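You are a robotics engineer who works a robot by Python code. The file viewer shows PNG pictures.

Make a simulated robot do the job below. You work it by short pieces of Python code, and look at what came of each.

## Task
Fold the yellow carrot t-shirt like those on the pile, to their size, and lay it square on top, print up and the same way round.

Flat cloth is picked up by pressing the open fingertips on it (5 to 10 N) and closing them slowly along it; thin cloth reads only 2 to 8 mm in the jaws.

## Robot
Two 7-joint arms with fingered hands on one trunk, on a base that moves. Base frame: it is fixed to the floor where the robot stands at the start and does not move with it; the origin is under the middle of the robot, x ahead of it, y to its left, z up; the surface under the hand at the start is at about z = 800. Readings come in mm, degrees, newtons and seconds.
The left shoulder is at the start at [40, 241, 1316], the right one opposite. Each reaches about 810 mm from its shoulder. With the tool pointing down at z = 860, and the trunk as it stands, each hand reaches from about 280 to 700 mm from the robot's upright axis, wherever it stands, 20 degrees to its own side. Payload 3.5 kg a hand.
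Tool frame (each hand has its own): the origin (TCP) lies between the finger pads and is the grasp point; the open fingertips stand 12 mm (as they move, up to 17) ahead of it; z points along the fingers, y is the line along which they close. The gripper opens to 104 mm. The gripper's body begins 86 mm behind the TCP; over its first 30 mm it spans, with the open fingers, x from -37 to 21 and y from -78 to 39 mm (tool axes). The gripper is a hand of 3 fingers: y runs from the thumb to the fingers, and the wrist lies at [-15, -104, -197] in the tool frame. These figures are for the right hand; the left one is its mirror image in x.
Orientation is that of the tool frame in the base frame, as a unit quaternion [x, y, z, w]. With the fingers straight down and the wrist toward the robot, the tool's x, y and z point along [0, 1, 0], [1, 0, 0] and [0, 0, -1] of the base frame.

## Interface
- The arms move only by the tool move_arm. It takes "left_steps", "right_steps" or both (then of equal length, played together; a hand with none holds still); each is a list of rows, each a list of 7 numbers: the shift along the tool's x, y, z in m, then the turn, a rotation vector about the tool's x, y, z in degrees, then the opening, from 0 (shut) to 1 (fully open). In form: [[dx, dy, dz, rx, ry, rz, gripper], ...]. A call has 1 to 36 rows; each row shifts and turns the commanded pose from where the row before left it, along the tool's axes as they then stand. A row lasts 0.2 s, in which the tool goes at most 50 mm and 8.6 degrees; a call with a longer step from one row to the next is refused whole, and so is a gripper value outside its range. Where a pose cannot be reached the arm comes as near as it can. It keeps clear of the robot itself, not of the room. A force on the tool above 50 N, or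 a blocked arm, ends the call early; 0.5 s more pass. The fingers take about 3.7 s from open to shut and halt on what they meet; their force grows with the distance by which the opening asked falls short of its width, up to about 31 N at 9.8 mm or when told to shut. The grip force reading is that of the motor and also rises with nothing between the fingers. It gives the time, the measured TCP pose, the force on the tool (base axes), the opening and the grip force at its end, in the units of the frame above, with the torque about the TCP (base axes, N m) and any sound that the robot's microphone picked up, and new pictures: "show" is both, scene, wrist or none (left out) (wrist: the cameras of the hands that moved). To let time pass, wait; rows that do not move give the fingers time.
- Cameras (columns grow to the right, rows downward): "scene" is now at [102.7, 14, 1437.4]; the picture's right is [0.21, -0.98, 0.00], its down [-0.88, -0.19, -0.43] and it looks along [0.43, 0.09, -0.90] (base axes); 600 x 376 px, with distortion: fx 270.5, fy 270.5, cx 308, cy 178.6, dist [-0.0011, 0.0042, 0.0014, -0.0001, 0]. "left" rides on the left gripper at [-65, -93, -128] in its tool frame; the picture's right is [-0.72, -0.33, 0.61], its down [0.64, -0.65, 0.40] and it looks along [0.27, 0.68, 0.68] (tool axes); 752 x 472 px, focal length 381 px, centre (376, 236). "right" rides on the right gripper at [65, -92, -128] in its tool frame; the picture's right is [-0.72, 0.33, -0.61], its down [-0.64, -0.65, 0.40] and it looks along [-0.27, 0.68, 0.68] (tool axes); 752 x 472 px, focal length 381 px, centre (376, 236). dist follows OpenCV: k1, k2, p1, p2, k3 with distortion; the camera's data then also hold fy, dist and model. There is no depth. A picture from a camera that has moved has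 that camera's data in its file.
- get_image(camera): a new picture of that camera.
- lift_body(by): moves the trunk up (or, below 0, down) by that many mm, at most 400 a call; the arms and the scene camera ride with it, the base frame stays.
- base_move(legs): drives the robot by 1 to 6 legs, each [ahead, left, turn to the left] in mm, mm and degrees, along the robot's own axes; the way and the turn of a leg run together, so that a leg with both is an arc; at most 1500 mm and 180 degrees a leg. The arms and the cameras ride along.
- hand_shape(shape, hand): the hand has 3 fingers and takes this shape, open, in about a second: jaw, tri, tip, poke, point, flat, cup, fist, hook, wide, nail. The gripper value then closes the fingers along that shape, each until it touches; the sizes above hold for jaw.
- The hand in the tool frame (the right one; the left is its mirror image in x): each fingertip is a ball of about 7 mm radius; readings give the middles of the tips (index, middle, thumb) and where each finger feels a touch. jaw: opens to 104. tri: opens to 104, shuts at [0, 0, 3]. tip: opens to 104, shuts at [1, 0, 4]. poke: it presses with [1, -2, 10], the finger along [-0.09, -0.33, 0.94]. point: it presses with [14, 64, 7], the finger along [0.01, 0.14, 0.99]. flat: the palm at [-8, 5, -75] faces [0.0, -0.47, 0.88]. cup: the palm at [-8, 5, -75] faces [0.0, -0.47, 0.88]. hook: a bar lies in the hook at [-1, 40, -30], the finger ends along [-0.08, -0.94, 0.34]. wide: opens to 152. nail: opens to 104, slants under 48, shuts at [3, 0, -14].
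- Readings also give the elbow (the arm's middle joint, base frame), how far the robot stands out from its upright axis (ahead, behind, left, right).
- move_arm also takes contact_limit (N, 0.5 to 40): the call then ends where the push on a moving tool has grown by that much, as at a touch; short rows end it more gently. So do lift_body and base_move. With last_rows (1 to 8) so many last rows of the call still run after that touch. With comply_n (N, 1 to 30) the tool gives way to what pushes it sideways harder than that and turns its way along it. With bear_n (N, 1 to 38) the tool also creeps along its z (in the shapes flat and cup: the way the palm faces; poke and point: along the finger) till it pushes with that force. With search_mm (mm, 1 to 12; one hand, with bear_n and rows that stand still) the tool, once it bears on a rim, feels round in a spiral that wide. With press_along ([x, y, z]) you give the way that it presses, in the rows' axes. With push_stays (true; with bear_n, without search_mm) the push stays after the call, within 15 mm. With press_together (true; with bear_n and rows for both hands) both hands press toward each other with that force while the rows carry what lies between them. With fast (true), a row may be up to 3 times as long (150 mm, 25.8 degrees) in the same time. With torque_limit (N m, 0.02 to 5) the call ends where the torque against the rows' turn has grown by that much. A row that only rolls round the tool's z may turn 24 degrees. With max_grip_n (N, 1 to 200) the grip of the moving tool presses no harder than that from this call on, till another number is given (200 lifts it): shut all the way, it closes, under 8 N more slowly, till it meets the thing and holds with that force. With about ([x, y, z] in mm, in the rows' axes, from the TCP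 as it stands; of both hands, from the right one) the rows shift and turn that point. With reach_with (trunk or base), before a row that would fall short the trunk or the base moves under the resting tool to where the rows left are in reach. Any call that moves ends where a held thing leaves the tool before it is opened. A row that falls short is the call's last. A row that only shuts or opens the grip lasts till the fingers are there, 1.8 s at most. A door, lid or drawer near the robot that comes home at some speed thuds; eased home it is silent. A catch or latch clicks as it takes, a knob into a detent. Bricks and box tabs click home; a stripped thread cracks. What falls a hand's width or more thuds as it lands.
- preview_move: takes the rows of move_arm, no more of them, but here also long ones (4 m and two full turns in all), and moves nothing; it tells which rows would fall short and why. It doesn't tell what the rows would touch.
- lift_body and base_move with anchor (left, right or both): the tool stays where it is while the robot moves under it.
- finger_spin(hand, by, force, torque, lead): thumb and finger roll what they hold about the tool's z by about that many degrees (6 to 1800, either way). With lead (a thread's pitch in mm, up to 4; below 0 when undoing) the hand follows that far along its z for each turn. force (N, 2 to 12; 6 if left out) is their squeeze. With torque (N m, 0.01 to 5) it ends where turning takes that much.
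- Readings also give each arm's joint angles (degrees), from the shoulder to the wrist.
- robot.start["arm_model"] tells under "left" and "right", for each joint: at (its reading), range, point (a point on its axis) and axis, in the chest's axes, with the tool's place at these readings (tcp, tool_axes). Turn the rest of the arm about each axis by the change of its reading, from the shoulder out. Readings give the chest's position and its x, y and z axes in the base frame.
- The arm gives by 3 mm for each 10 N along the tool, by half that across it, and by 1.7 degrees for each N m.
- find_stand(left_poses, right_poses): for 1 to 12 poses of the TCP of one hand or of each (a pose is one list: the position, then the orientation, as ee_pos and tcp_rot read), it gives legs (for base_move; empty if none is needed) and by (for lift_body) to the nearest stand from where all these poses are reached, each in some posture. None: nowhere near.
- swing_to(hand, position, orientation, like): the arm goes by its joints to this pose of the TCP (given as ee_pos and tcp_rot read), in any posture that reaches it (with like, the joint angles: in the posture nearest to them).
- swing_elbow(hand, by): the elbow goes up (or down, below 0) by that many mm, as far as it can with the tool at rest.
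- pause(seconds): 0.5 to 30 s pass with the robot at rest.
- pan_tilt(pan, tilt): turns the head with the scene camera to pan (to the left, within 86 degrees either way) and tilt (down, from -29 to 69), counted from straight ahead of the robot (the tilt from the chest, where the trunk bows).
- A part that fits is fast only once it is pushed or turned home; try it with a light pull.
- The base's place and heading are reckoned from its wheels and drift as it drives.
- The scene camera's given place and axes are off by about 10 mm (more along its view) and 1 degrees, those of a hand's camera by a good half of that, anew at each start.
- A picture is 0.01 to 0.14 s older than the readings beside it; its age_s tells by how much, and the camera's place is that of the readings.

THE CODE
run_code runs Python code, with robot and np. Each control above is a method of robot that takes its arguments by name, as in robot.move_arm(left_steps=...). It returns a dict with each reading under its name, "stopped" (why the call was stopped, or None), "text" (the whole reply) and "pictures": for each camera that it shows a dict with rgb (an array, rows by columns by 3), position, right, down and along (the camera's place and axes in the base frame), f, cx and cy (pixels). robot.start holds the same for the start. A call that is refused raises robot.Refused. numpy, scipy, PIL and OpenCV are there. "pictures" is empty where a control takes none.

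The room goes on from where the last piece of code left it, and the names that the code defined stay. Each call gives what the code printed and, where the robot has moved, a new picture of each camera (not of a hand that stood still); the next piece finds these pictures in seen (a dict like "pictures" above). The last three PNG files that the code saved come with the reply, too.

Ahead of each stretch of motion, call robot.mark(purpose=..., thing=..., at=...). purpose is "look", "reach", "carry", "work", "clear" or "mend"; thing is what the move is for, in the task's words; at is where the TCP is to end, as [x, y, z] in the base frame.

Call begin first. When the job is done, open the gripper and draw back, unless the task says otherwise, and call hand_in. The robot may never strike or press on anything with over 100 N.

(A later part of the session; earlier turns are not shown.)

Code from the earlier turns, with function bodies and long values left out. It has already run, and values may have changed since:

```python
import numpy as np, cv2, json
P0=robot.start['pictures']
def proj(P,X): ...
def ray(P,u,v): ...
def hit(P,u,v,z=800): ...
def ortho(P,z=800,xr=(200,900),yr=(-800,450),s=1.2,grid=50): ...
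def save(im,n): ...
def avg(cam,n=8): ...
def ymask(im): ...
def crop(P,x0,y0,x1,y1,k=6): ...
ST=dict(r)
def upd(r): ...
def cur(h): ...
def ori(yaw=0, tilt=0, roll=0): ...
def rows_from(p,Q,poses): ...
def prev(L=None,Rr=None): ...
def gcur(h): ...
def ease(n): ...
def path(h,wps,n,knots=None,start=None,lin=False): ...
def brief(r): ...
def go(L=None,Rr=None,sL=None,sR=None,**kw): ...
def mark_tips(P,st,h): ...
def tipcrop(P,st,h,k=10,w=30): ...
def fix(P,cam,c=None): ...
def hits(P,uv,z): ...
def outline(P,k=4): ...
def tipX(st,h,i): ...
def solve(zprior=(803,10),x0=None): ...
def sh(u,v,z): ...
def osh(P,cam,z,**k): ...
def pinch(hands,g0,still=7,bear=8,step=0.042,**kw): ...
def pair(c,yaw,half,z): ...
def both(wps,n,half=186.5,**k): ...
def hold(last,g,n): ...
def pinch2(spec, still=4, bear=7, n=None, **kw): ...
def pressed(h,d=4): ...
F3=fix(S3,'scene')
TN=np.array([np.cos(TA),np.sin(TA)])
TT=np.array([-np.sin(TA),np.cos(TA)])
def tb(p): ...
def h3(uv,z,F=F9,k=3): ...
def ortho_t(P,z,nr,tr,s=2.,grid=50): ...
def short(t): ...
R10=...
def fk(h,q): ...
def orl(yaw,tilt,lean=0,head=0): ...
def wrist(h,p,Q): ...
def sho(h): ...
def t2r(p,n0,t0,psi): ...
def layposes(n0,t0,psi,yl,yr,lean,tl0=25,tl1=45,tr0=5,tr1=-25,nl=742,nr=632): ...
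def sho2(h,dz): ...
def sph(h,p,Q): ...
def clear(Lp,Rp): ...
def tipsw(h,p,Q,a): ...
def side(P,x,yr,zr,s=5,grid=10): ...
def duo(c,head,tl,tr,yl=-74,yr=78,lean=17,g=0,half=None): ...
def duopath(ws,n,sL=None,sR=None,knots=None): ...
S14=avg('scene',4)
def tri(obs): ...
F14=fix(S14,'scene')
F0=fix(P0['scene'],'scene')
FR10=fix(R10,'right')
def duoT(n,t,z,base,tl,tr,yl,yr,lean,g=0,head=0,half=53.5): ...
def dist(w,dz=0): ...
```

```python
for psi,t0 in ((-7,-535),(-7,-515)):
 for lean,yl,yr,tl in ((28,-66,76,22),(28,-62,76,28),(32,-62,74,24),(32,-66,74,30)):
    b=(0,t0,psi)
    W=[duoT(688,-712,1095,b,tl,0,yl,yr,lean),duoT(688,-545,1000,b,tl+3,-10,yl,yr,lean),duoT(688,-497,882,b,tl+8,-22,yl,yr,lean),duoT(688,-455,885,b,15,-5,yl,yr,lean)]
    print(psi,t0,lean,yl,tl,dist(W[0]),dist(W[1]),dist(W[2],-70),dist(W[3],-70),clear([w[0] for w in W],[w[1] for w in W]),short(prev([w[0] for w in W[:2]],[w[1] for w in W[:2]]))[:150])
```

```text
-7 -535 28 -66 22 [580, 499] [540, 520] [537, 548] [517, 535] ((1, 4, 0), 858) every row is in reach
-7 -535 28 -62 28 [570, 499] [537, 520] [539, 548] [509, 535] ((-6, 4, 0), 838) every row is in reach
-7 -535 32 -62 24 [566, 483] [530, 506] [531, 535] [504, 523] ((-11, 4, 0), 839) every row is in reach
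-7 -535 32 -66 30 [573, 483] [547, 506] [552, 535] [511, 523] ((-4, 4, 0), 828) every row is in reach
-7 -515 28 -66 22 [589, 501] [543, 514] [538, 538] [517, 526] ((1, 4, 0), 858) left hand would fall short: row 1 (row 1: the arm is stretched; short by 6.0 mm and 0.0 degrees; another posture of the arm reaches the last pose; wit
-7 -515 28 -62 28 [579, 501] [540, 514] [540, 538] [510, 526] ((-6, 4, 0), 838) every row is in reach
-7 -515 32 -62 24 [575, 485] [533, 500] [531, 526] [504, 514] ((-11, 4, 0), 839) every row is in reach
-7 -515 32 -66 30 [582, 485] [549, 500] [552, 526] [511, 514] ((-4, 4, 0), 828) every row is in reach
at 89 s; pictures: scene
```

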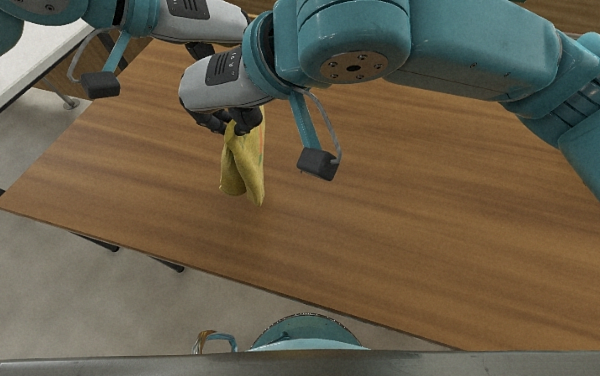

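```python
def duo2(c,head,tl,tr,yl,yr,ll,lr,g=0,half=53.5):
    e=np.array([np.cos(np.radians(head)),np.sin(np.radians(head)),0]); c=np.array(c,float)
    return (c+half*e,orl(yl,tl,ll,head),g),(c-half*e,orl(yr,tr,lr,head),g)
out=[]
import itertools
for t0,yl,yr,ll,lr,tl0,tl2,tr2 in itertools.product((-560,-545),(-74,-68,-62),(70,78),(20,24,28),(24,28,32),(24,32),(30,36),(-15,-22)):
    b=(0,t0,-7)
    f=lambda t,z,tl,tr: duo2(t2r([688,t,z],*b),7,tl,tr,yl,yr,ll,lr)
    W=[f(-712,1092,tl0,0),f(-545,1000,(tl0+tl2)/2,-8),f(-497,882,tl2,tr2)]
    d=max(dist(W[0])+dist(W[1])+dist(W[2],-70)); c=clear([w[0] for w in W],[w[1] for w in W])
    if d<=572 and c[0][0]>=6: out.append((ll+lr+abs(yl+74)+abs(yr-78)/2,d,c,t0,yl,yr,ll,lr,tl0,tl2,tr2))
out.sort(key=lambda o:o[:2]); print(len(out))
for o in out[:25]: print(o)
```

```text
14
(56.0, 569, ((8, 4, 0), 872), -560, -62, 78, 20, 24, 32, 30, -15)
(56.0, 569, ((6, 4, 0), 858), -560, -62, 78, 20, 24, 32, 36, -15)
(60.0, 569, ((10, 4, 0), 872), -560, -62, 78, 20, 28, 32, 30, -15)
(60.0, 569, ((10, 4, 0), 872), -560, -62, 78, 20, 28, 32, 30, -22)
(60.0, 569, ((8, 4, 0), 858), -560, -62, 78, 20, 28, 32, 36, -15)
(60.0, 569, ((6, 4, 0), 858), -560, -62, 78, 20, 28, 32, 36, -22)
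(64.0, 569, ((12, 4, 0), 872), -560, -62, 78, 20, 32, 32, 30, -15)
(64.0, 569, ((11, 4, 0), 872), -560, -62, 78, 20, 32, 32, 30, -22)
(64.0, 569, ((10, 4, 0), 858), -560, -62, 78, 20, 32, 32, 36, -15)
(64.0, 569, ((8, 4, 0), 858), -560, -62, 78, 20, 32, 32, 36, -22)
(68.0, 565, ((6, 4, 0), 865), -560, -62, 78, 24, 32, 32, 30, -15)
(68.0, 567, ((6, 4, 0), 865), -560, -62, 78, 24, 32, 24, 30, -15)
(68.0, 569, ((6, 4, 0), 872), -560, -62, 70, 20, 32, 32, 30, -15)
(68.0, 570, ((6, 4, 0), 865), -545, -62, 78, 24, 32, 32, 30, -15)
at 89 s; pictures: none, as the robot has not moved
```

```python
B=(0,-560,-7)
w_end=duo2(t2r([686,-690,1097],*B),7,32,0,-62,78,21,27)
ws=[duo2([560,30,1092],4,20,2,-68,78,19.5,22),w_end]
Lp,Rp=duopath(ws,18)
print(clear(Lp,Rp),w_end[0][0],w_end[1][0]); t=prev(Lp,Rp); print(short(t))
def leg(p0,h0,p1,h1):
    th=np.radians(h1-h0); a=np.radians(h0)+th/2; d=np.array(p1)-np.array(p0); c,s=np.cos(a),np.sin(a)
    k=1/np.sinc(th/2/np.pi); return [float(k*(c*d[0]+s*d[1])),float(k*(-s*d[0]+c*d[1])),float(h1-h0)]
p0=np.array([-0.1,1.0]); pm=-12*TN-280*TT; p1=0*TN-560*TT
legs=[leg(p0,0,pm,-11.6),leg(pm,-11.6,p1,-23.2)]; print(legs,p1)
if 'every row' in t['text']:
    robot.mark(purpose="carry",thing="folded t-shirt",at=[*map(float,632*TN-690*TT),1097])
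    r=go(Lp,Rp)
```

```text
((13, 4, 0), 1069) [ 749.83089378  -38.90862027 1097.        ] [ 643.62845556  -51.94864001 1097.        ]
every row is in reach
[[-62.25394227063438, -274.6874523484313, -11.6], [17.891787291166686, -280.16552866907233, -11.6]] [-156.23501938 -537.76446398]
stopped: None t 93.4
left [748.9, -38.9, 1095.8] F [-1.2, 1.7, 0.2] w 1.7 g 13.6 elb [368.0, 244.0, 1123.0] q [83.2, 4.9, -51.1, 45.8, 90.8, -30.8, -56.7]
right [643.5, -52.5, 1095.4] F [-0.2, 1.5, -0.5] w 3.6 g 31.2 elb [360.0, -328.0, 1159.0] q [90.3, 21.5, -57.8, 71.9, 83.9, -67.3, -49.3]
{"left joints allow a turn about the tool's z of": [10.0, 0.0], "right joints allow a turn about the tool's z of": [140.0, -40.0], 'trunk travel left (down, up)': [-281.0, 473.0], 'robot x, y, heading': [-0.1, 1.0, -0.0], 'stands out': [770.0, 240.0, 320.0, 410.0], 'chest position': [51.7, 0.0, 1186.7], 'head pan, tilt': [0.0, 60.0]}
at 93 s; pictures: scene, right, left
```

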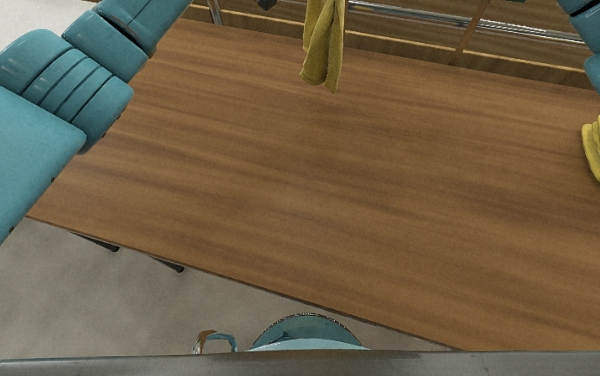

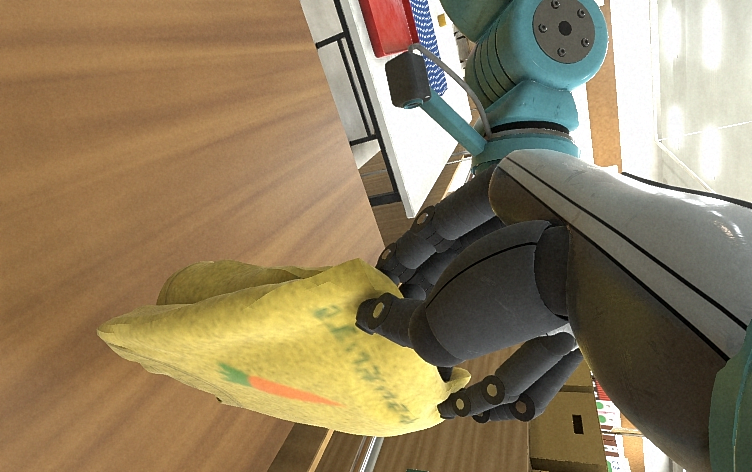

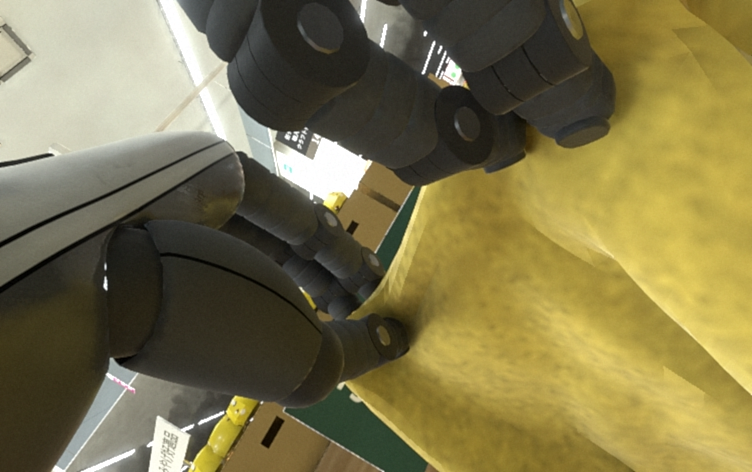

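```python
robot.mark(purpose="carry",thing="folded t-shirt",at=[*map(float,632*TN-690*TT),1097])
r=upd(robot.base_move(legs=legs)); brief(r)
r=upd(robot.pan_tilt(pan=4,tilt=45))
S15=avg('scene',12); R15=avg('right',3); L15=avg('left',3); F15=fix(S15,'scene')
save(crop(S15,200,20,420,220,7),'a.png')
save(np.hstack([ortho_t(F15,z,(520,960),(-800,-400),1.9) for z in (800,858)]),'b.png')
print(tb(np.array([ST['left_ee_pos'],ST['right_ee_pos']])))
save(R15['rgb'],'c.png')
```

```text
stopped: None t 97.4
left [502.8, -886.6, 1096.1] F [-0.2, 2.0, -0.3] w 1.9 g 13.9 elb [274.0, -470.9, 1123.1] q [83.2, 5.0, -51.1, 45.8, 90.8, -30.7, -56.6]
right [400.9, -855.3, 1095.2] F [0.0, 0.3, -0.8] w 3.4 g 30.9 elb [29.0, -988.0, 1159.0] q [90.3, 21.5, -57.8, 72.0, 83.8, -67.3, -49.2]
{'trunk travel left (down, up)': [-281.0, 473.0], 'robot x, y, heading': [-160.7, -537.0, -24.5], 'stands out': [770.0, 240.0, 320.0, 410.0], 'chest position': [-115.6, -561.8, 1186.7], 'head pan, tilt': [0.0, 60.0]}
[[ 730. -711.]
 [ 624. -710.]]
at 100 s; pictures: scene, right, left, a.png, b.png, c.png
```

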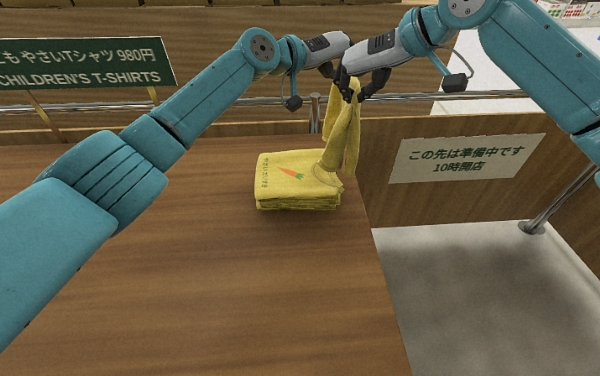

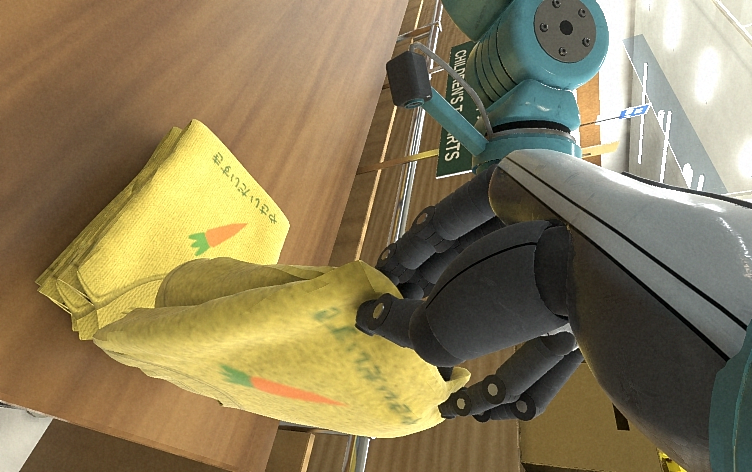

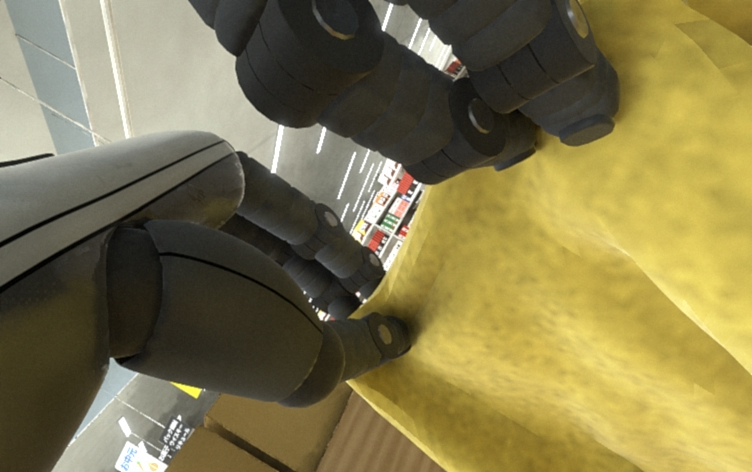

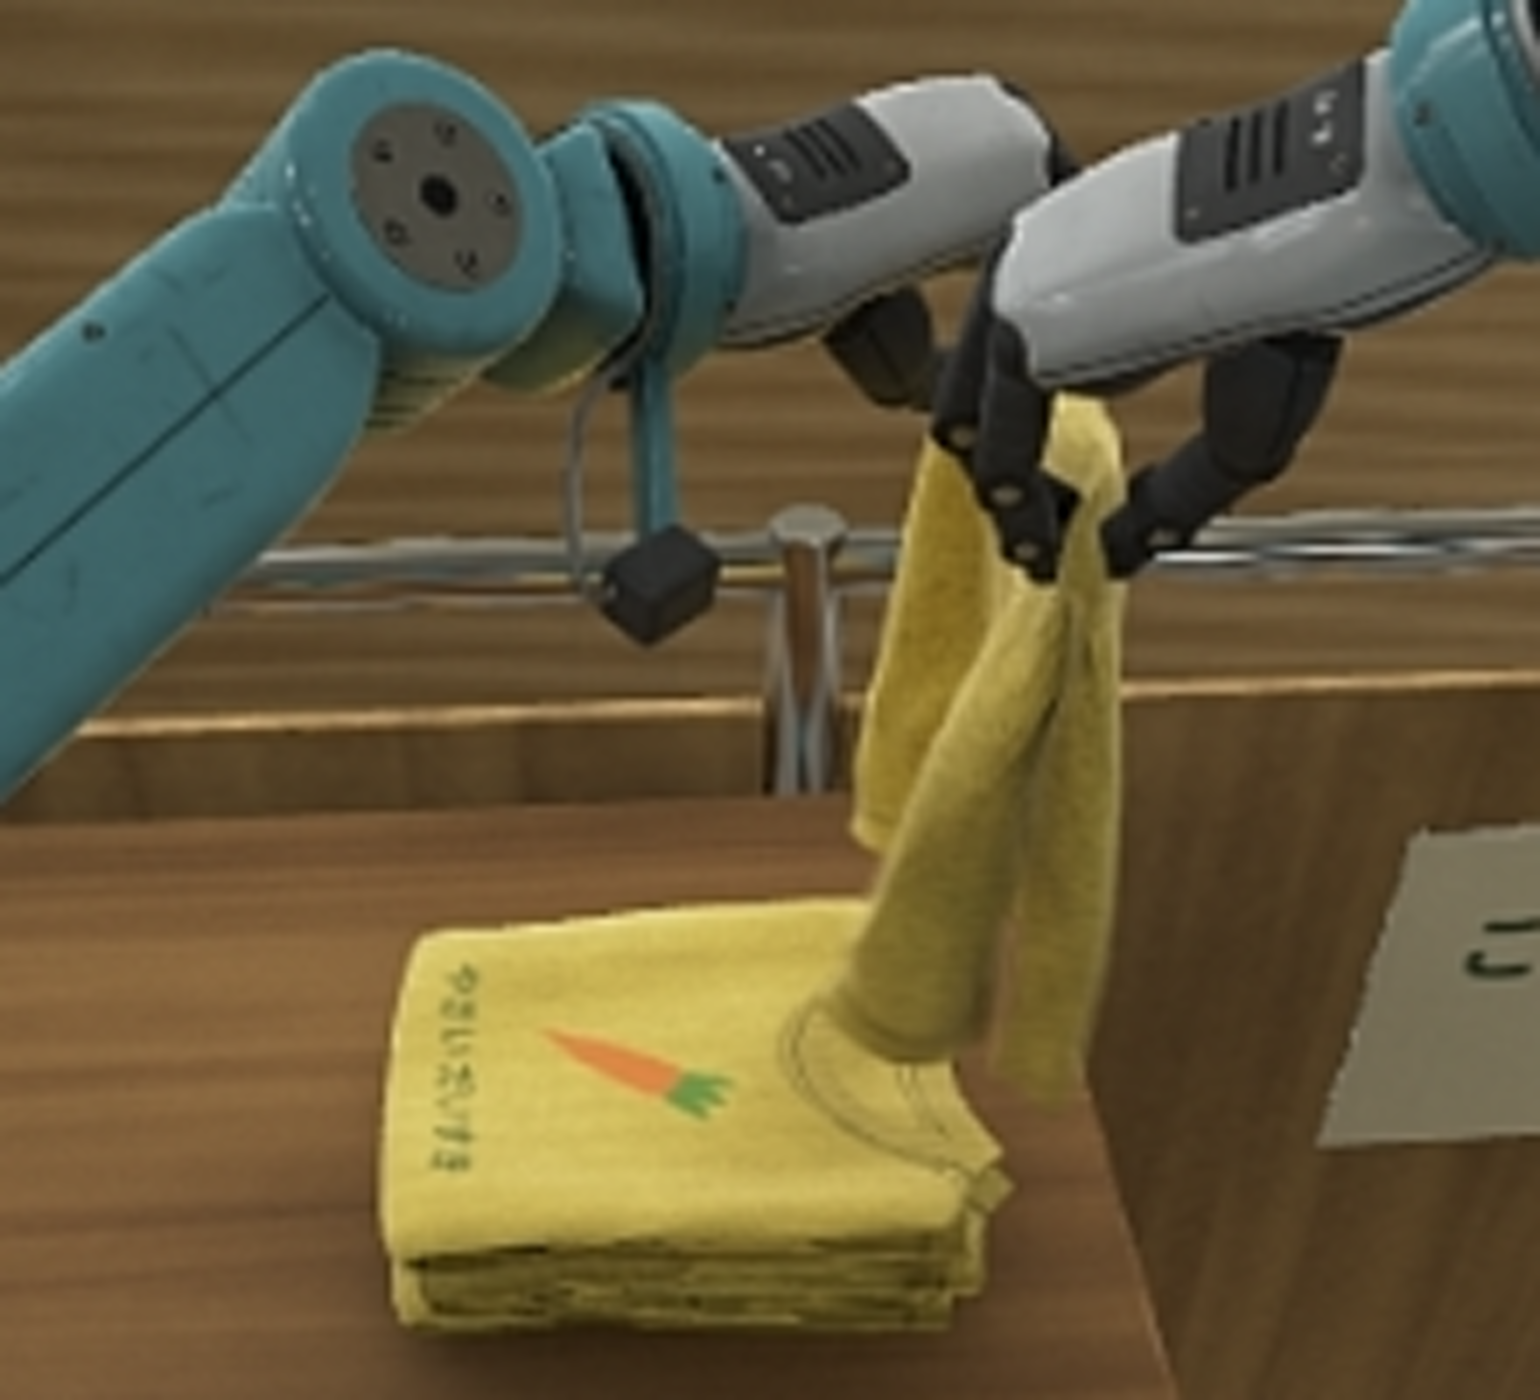

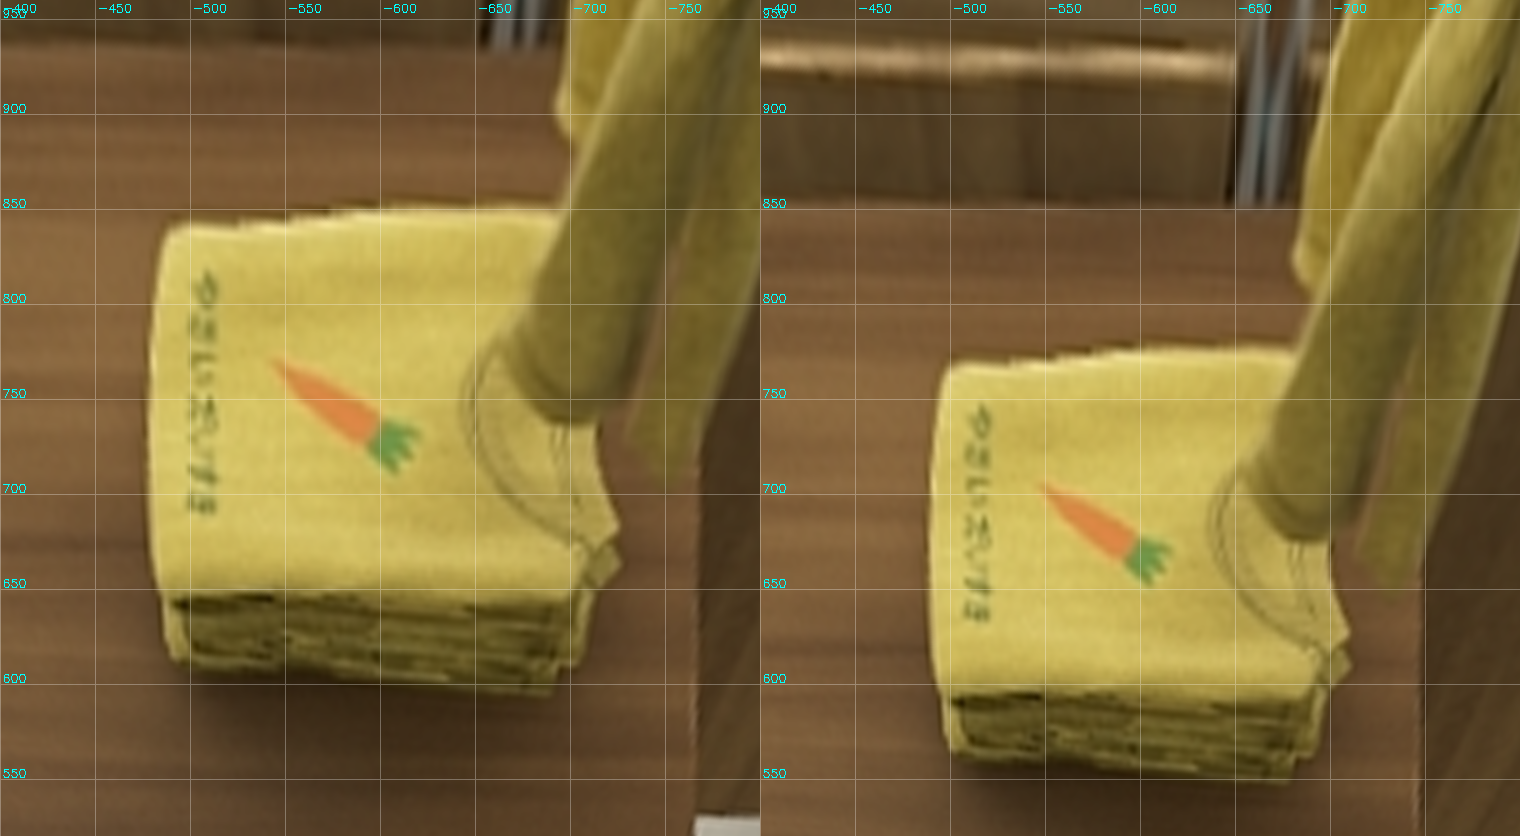

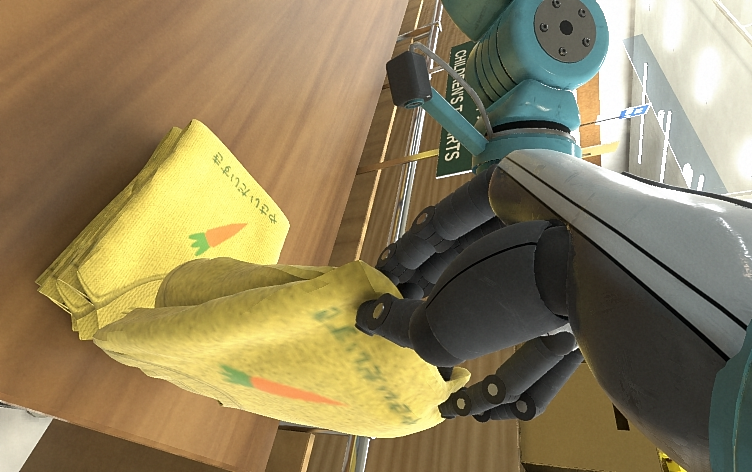

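```python
FR15=fix(R15,'right')
def tt(o):
    X,e=tri(o); return (*(X[:2]@np.array([TN,TT]).T).round(1),X[2]),e
for nm,a,b in [('carrot tip',(276.9,166.7),(247,224)),('leaves',(299.9,176),(198,242)),('ya',(265.6,158.9),(274,220)),('ki',(264.1,185.6),(217,159)),('near neck',(342.9,184.6),(73,315)),('near fold corner',(257.4,199.9),(193,120)),('far fold corner',(260.5,153.2),(290,226)),('hang neck',(350.3,177.4),(93,338))]:
    print(nm,tt([(F15,a),(FR15,b)]), 'with S3' )
print('S3/S15 carrot',tt([(F15,(276.9,166.7)),(F3,(380+470/11-.5,10+388/11-.5))]))
save(np.hstack([ortho_t(F,858,(540,840),(-770,-450),2.4) for F in (F15,FR15)]),'a.png')
save(crop(R15,20,100,420,450,4),'b.png')
```

```text
carrot tip ((np.float64(704.3), np.float64(-546.6), np.float64(857.8)), [np.float64(0.8), np.float64(0.8)]) with S3
leaves ((np.float64(660.9), np.float64(-605.5), np.float64(860.2)), [np.float64(0.9), np.float64(0.9)]) with S3
ya ((np.float64(734.5), np.float64(-516.3), np.float64(861.7)), [np.float64(0.8), np.float64(0.8)]) with S3
ki ((np.float64(632.6), np.float64(-515.3), np.float64(861.6)), [np.float64(1.0), np.float64(1.0)]) with S3
near neck ((np.float64(605.3), np.float64(-710.6), np.float64(870.7)), [np.float64(7.0), np.float64(7.0)]) with S3
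near fold corner ((np.float64(591.2), np.float64(-500.0), np.float64(857.9)), [np.float64(0.3), np.float64(0.3)]) with S3
far fold corner ((np.float64(765.1), np.float64(-500.7), np.float64(858.5)), [np.float64(0.4), np.float64(0.4)]) with S3
hang neck ((np.float64(613.9), np.float64(-725.6), np.float64(888.9)), [np.float64(3.2), np.float64(3.2)]) with S3
S3/S15 carrot ((np.float64(709.3), np.float64(-546.1), np.float64(855.7)), [np.float64(1.0), np.float64(1.0)])
at 100 s; pictures: a.png, b.png
```

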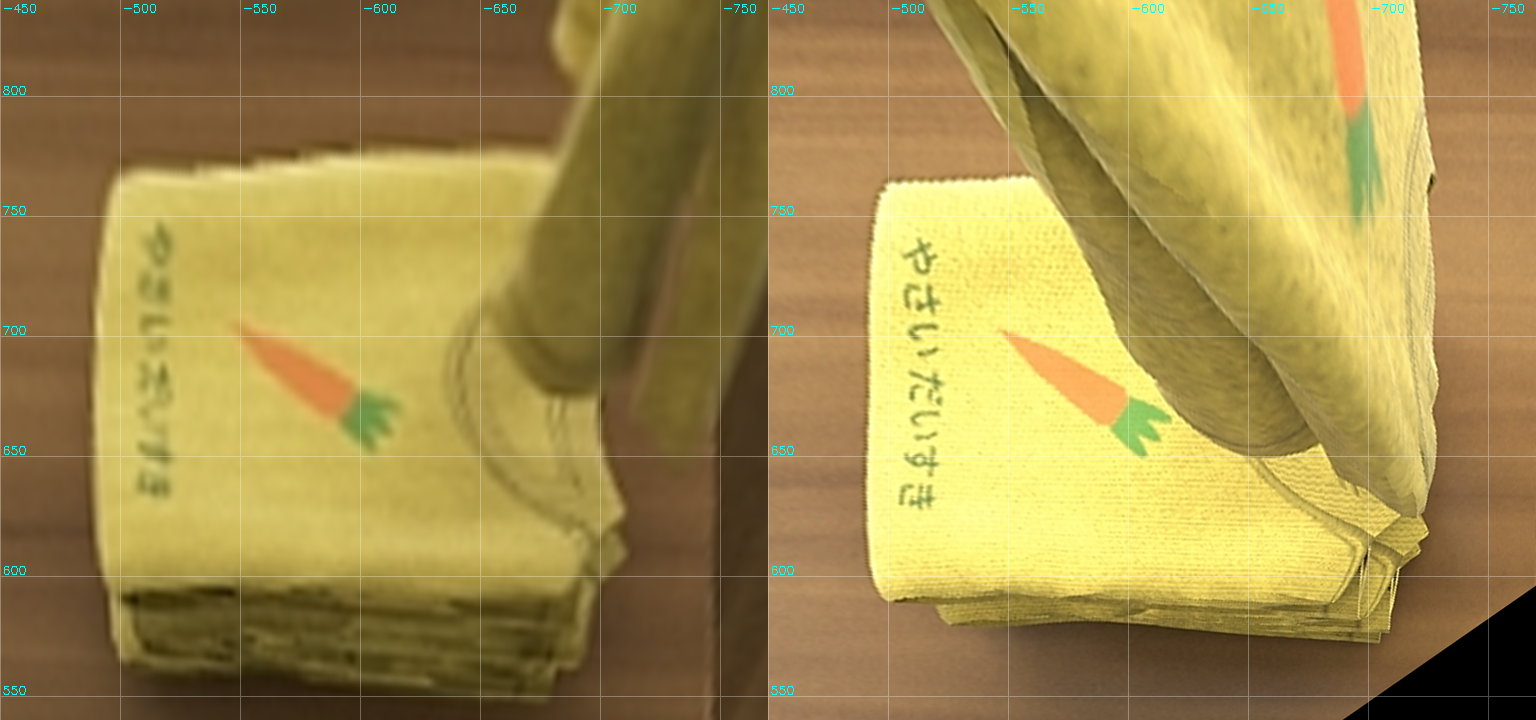

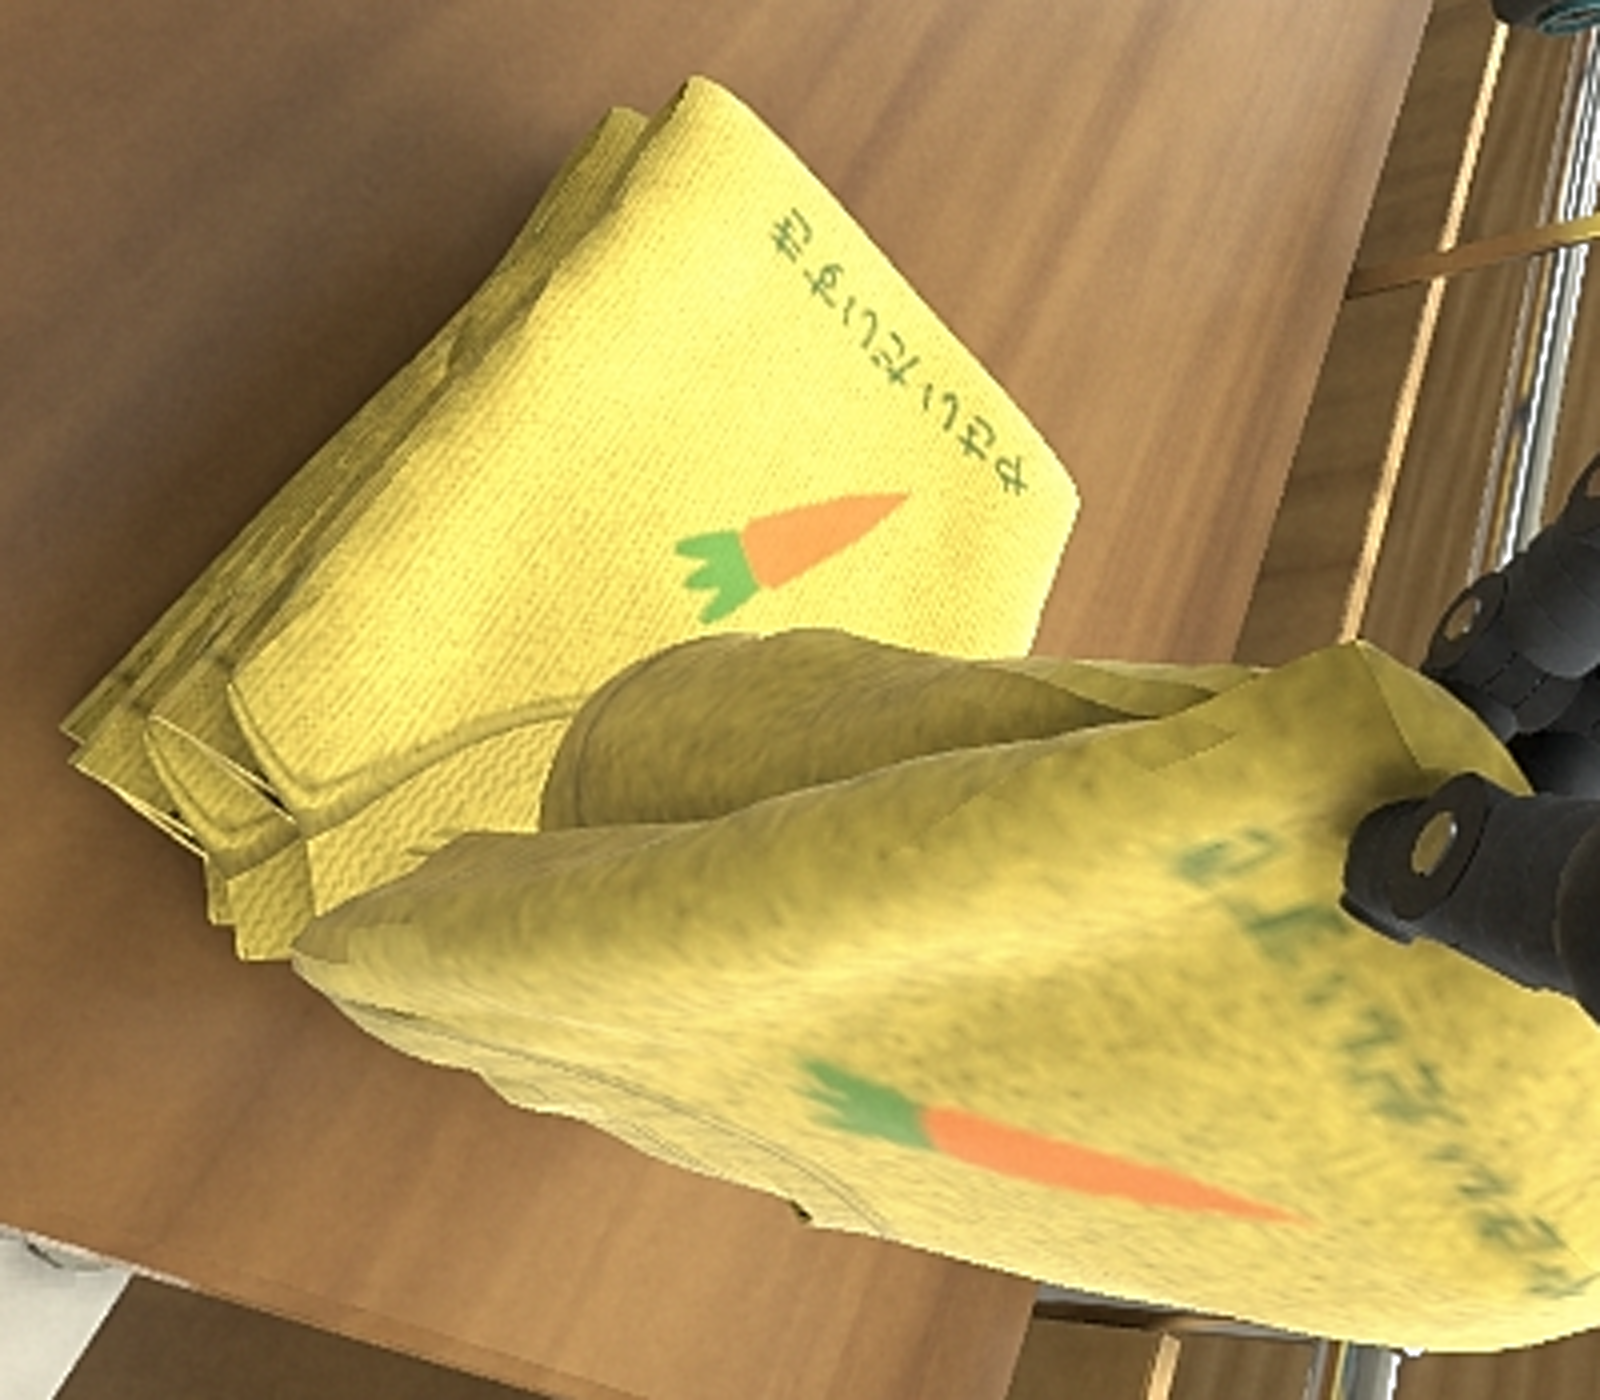

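```python
def Tw(n,t,z): return np.array([*(n*TN+t*TT),z])
robot.mark(purpose="carry",thing="folded t-shirt",at=[*map(float,Tw(627,-505,880))])
r=upd(robot.lift_body(by=-38)); brief(r)
CP=np.array(ST['chest position']); CA=np.array(ST['chest axes']).T
HD=-16.2
def D(t,z,tl,tr,n=680,g=0,yl=-62,yr=78,ll=21,lr=27,head=0,half=53.3): return duo2(Tw(n,t,z),HD+head,tl,tr,yl,yr,ll,lr,g,half)
ws=[D(-688,1046,32,0),D(-622,1000,32,-7),D(-553,936,32,-14),D(-516,896,33,-19)]
print([dist(w) for w in ws+[D(-505,879,33,-21)]])
Lp,Rp=duopath(ws,22); print(clear(Lp,Rp)); t=prev(Lp+[D(-505,879,33,-21)[0]],Rp+[D(-505,879,33,-21)[1]]); print(short(t))
S16=avg('scene',4); save(crop(S16,200,20,420,220,6),'a.png')
```

```text
stopped: None t 101.2
left [502.2, -886.4, 1059.0] F [0.2, 1.6, -0.5] w 1.9 g 14.0 elb [267.0, -490.0, 1047.0] q [76.6, -0.4, -29.0, 53.1, 66.7, -41.5, -53.6]
right [400.9, -855.5, 1058.2] F [0.3, 0.5, -0.5] w 3.4 g 31.0 elb [48.1, -974.0, 1080.0] q [83.3, 16.3, -40.6, 76.3, 70.3, -78.5, -49.1]
{'trunk travel left (down, up)': [-243.0, 511.0], 'robot x, y, heading': [-160.9, -537.4, -24.5], 'stands out': [770.0, 240.0, 300.0, 380.0], 'chest position': [-104.7, -566.9, 1148.7], 'head pan, tilt': [4.0, 45.0]}
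[[538, 495], [525, 503], [527, 531], [539, 559], [545, 570]]
((6, 4, 0), 878)
every row is in reach
at 102 s; pictures: scene, right, left, a.png
```

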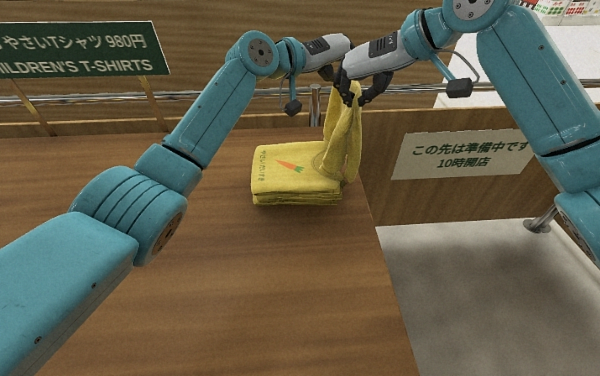

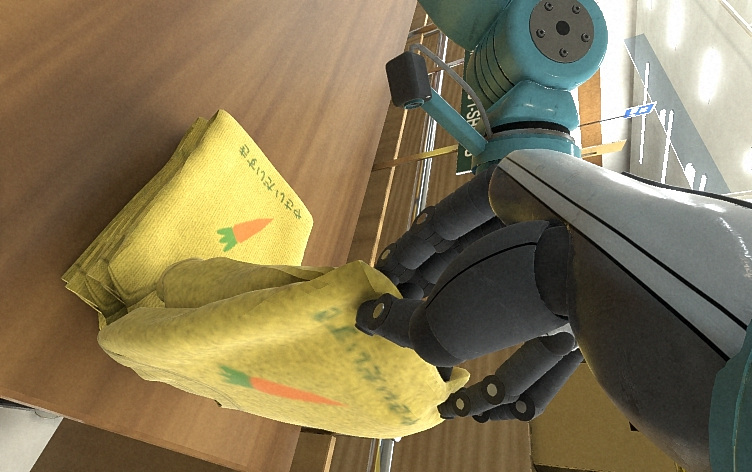

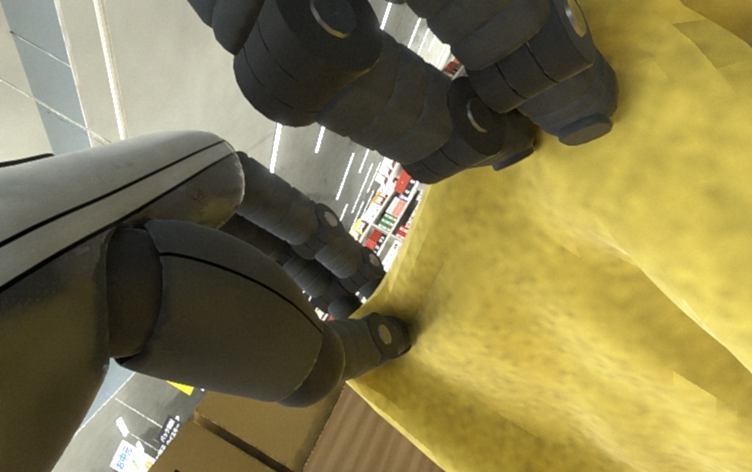

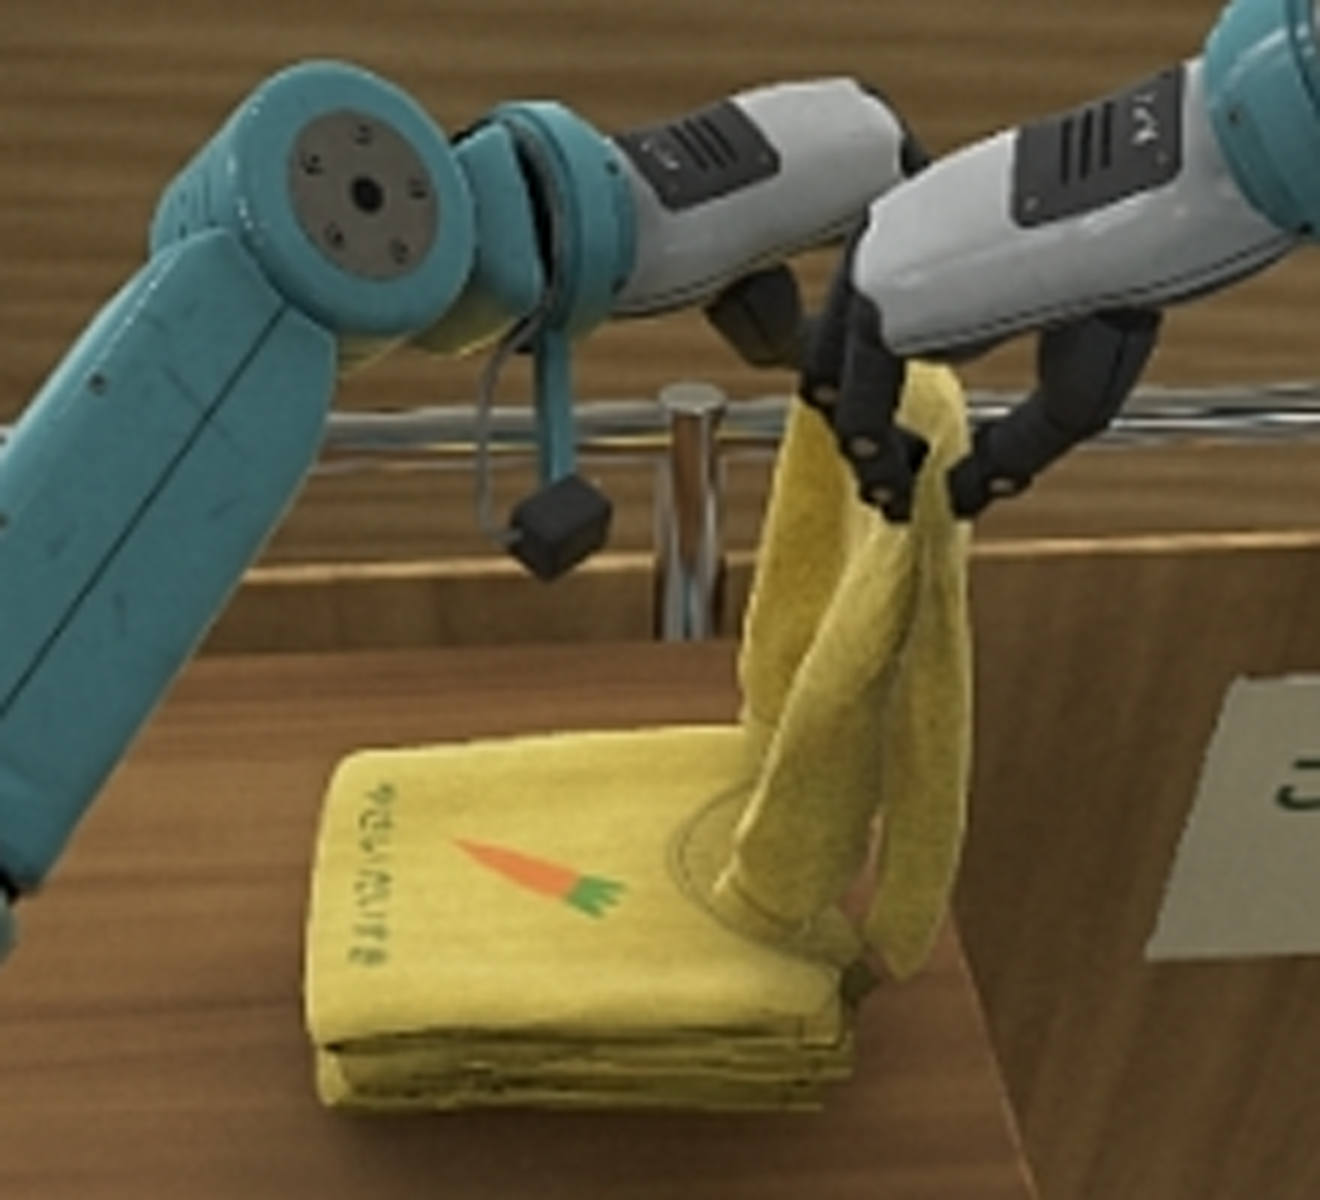

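```python
R16=avg('right',3); L16=avg('left',3); F16=fix(S16,'scene'); FR16=fix(R16,'right')
print('hem left',tt([(F16,(319.3,167.9)),(FR16,(157,287))]))
print('neck',tt([(F16,(350,182.5)),(FR16,(98,340))]))
def side_t(P,n,tr,zr,s=3,grid=20):
    Q=dict(P); M=np.array([[0,0,1.],[*TT,0],[*(-TN),0]])
    for k in('position','right','down','along'): Q[k]=M@P[k]
    return ortho(Q,z=-n,xr=zr,yr=tr,s=s,grid=grid)
save(np.hstack([side_t(F16,n,(-780,-600),(820,1080)) for n in (615,650,760)]),'a.png')
save(crop(R16,50,200,300,420,6),'b.png')
```

```text
hem left ((np.float64(645.0), np.float64(-663.8), np.float64(855.8)), [np.float64(18.0), np.float64(18.0)])
neck ((np.float64(619.4), np.float64(-724.9), np.float64(844.5)), [np.float64(2.0), np.float64(2.0)])
at 102 s; pictures: a.png, b.png
```

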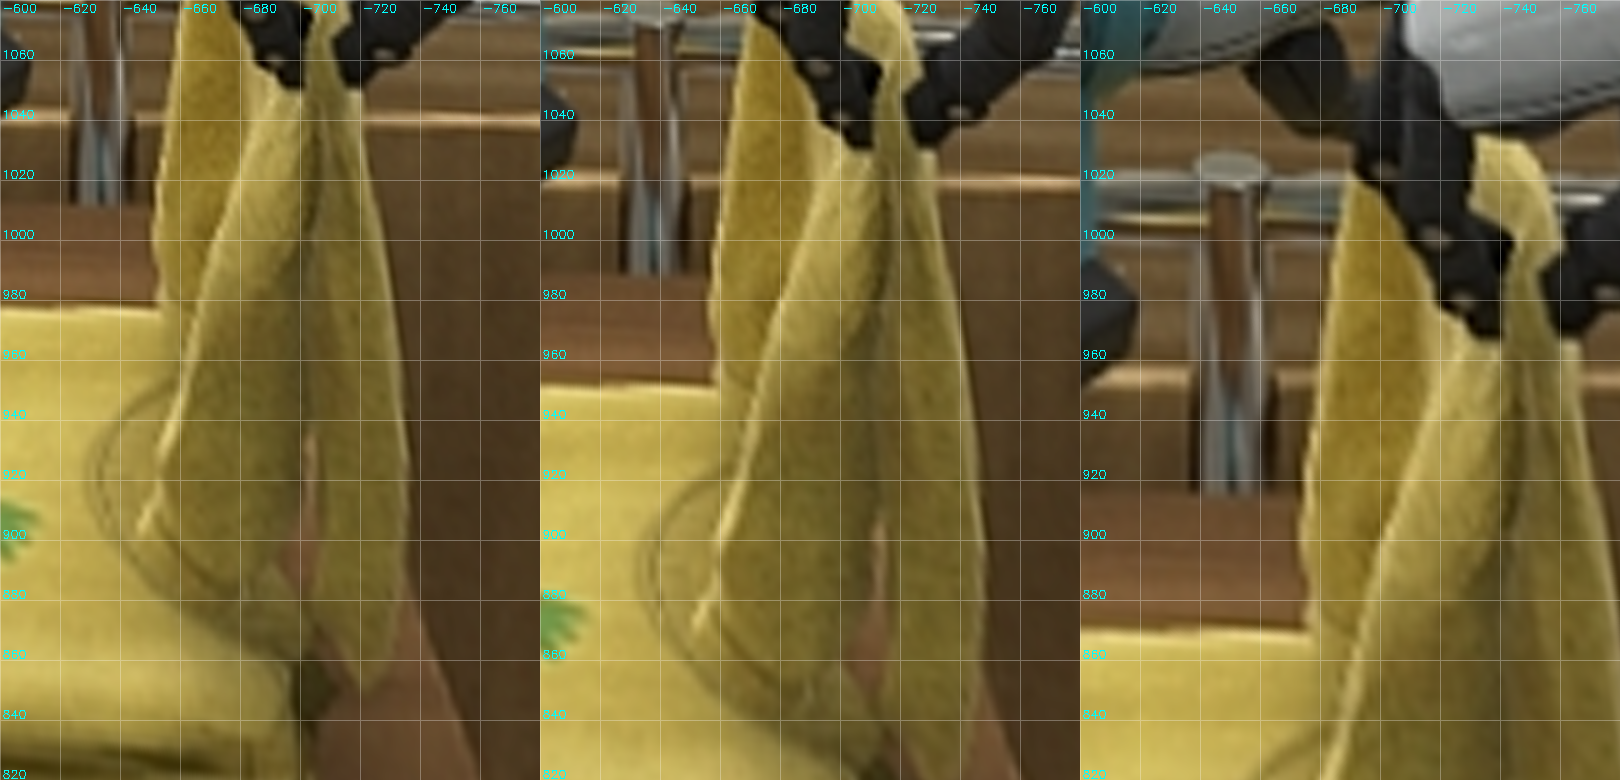

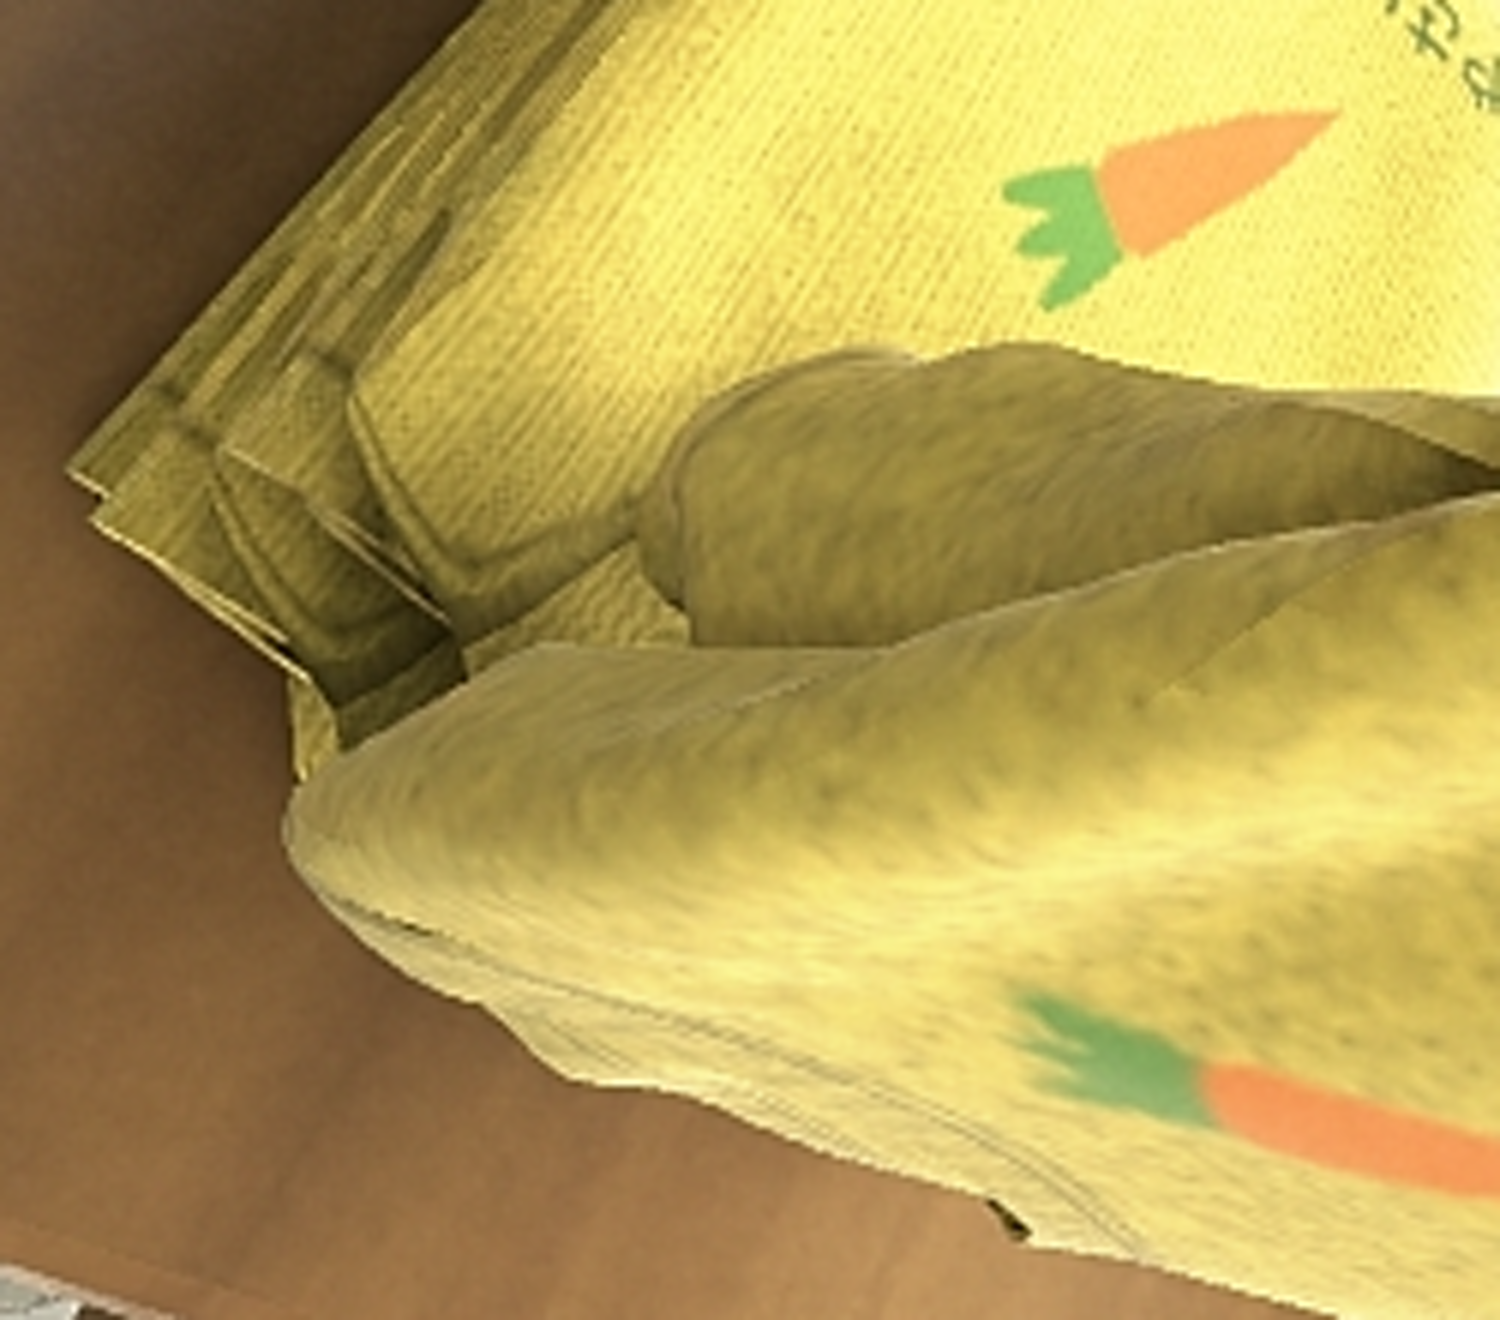

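```python
ws=[D(-728,1074,32,0),D(-754,1068,32,0),D(-748,1051,32,0),D(-692,1040,32,-2),D(-622,993,32,-8),D(-556,935,32,-14),D(-522,901,33,-19)]
kn=[0,.09,.17,.24,.38,.6,.85,1]
Lp,Rp=duopath(ws,34,knots=kn); print(clear(Lp,Rp),[dist(w) for w in ws]); t=prev(Lp,Rp); print(short(t))
if 'every row' in t['text']:
    r=go(Lp,Rp)
    S17=avg('scene',6); F17=fix(S17,'scene'); save(crop(S17,200,80,400,230,7),'a.png')
    save(ortho_t(F17,875,(540,840),(-770,-430),3),'b.png')
```

```text
((6, 4, 0), 883) [[552, 500], [562, 500], [560, 497], [540, 494], [526, 503], [528, 530], [537, 556]]
every row is in reach
stopped: None t 108.9
left [558.2, -705.8, 900.7] F [-0.7, 1.4, 0.6] w 2.1 g 14.2 elb [259.0, -361.0, 969.0] q [56.9, 21.5, -27.1, 57.2, 103.3, -42.1, -89.0]
right [455.5, -676.2, 900.5] F [1.0, -0.2, 0.0] w 3.2 g 30.8 elb [111.0, -822.0, 1099.0] q [89.7, -13.6, -79.8, 46.7, 61.5, -59.1, -28.2]
{"left joints allow a turn about the tool's z of": [40.0, -20.0], "right joints allow a turn about the tool's z of": [80.0, -10.0], 'trunk travel left (down, up)': [-243.0, 511.0], 'robot x, y, heading': [-160.8, -537.5, -24.5], 'stands out': [750.0, 240.0, 410.0, 300.0], 'chest position': [-104.8, -567.0, 1149.4], 'head pan, tilt': [4.0, 45.0]}
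at 110 s; pictures: scene, right, left, a.png, b.png
```

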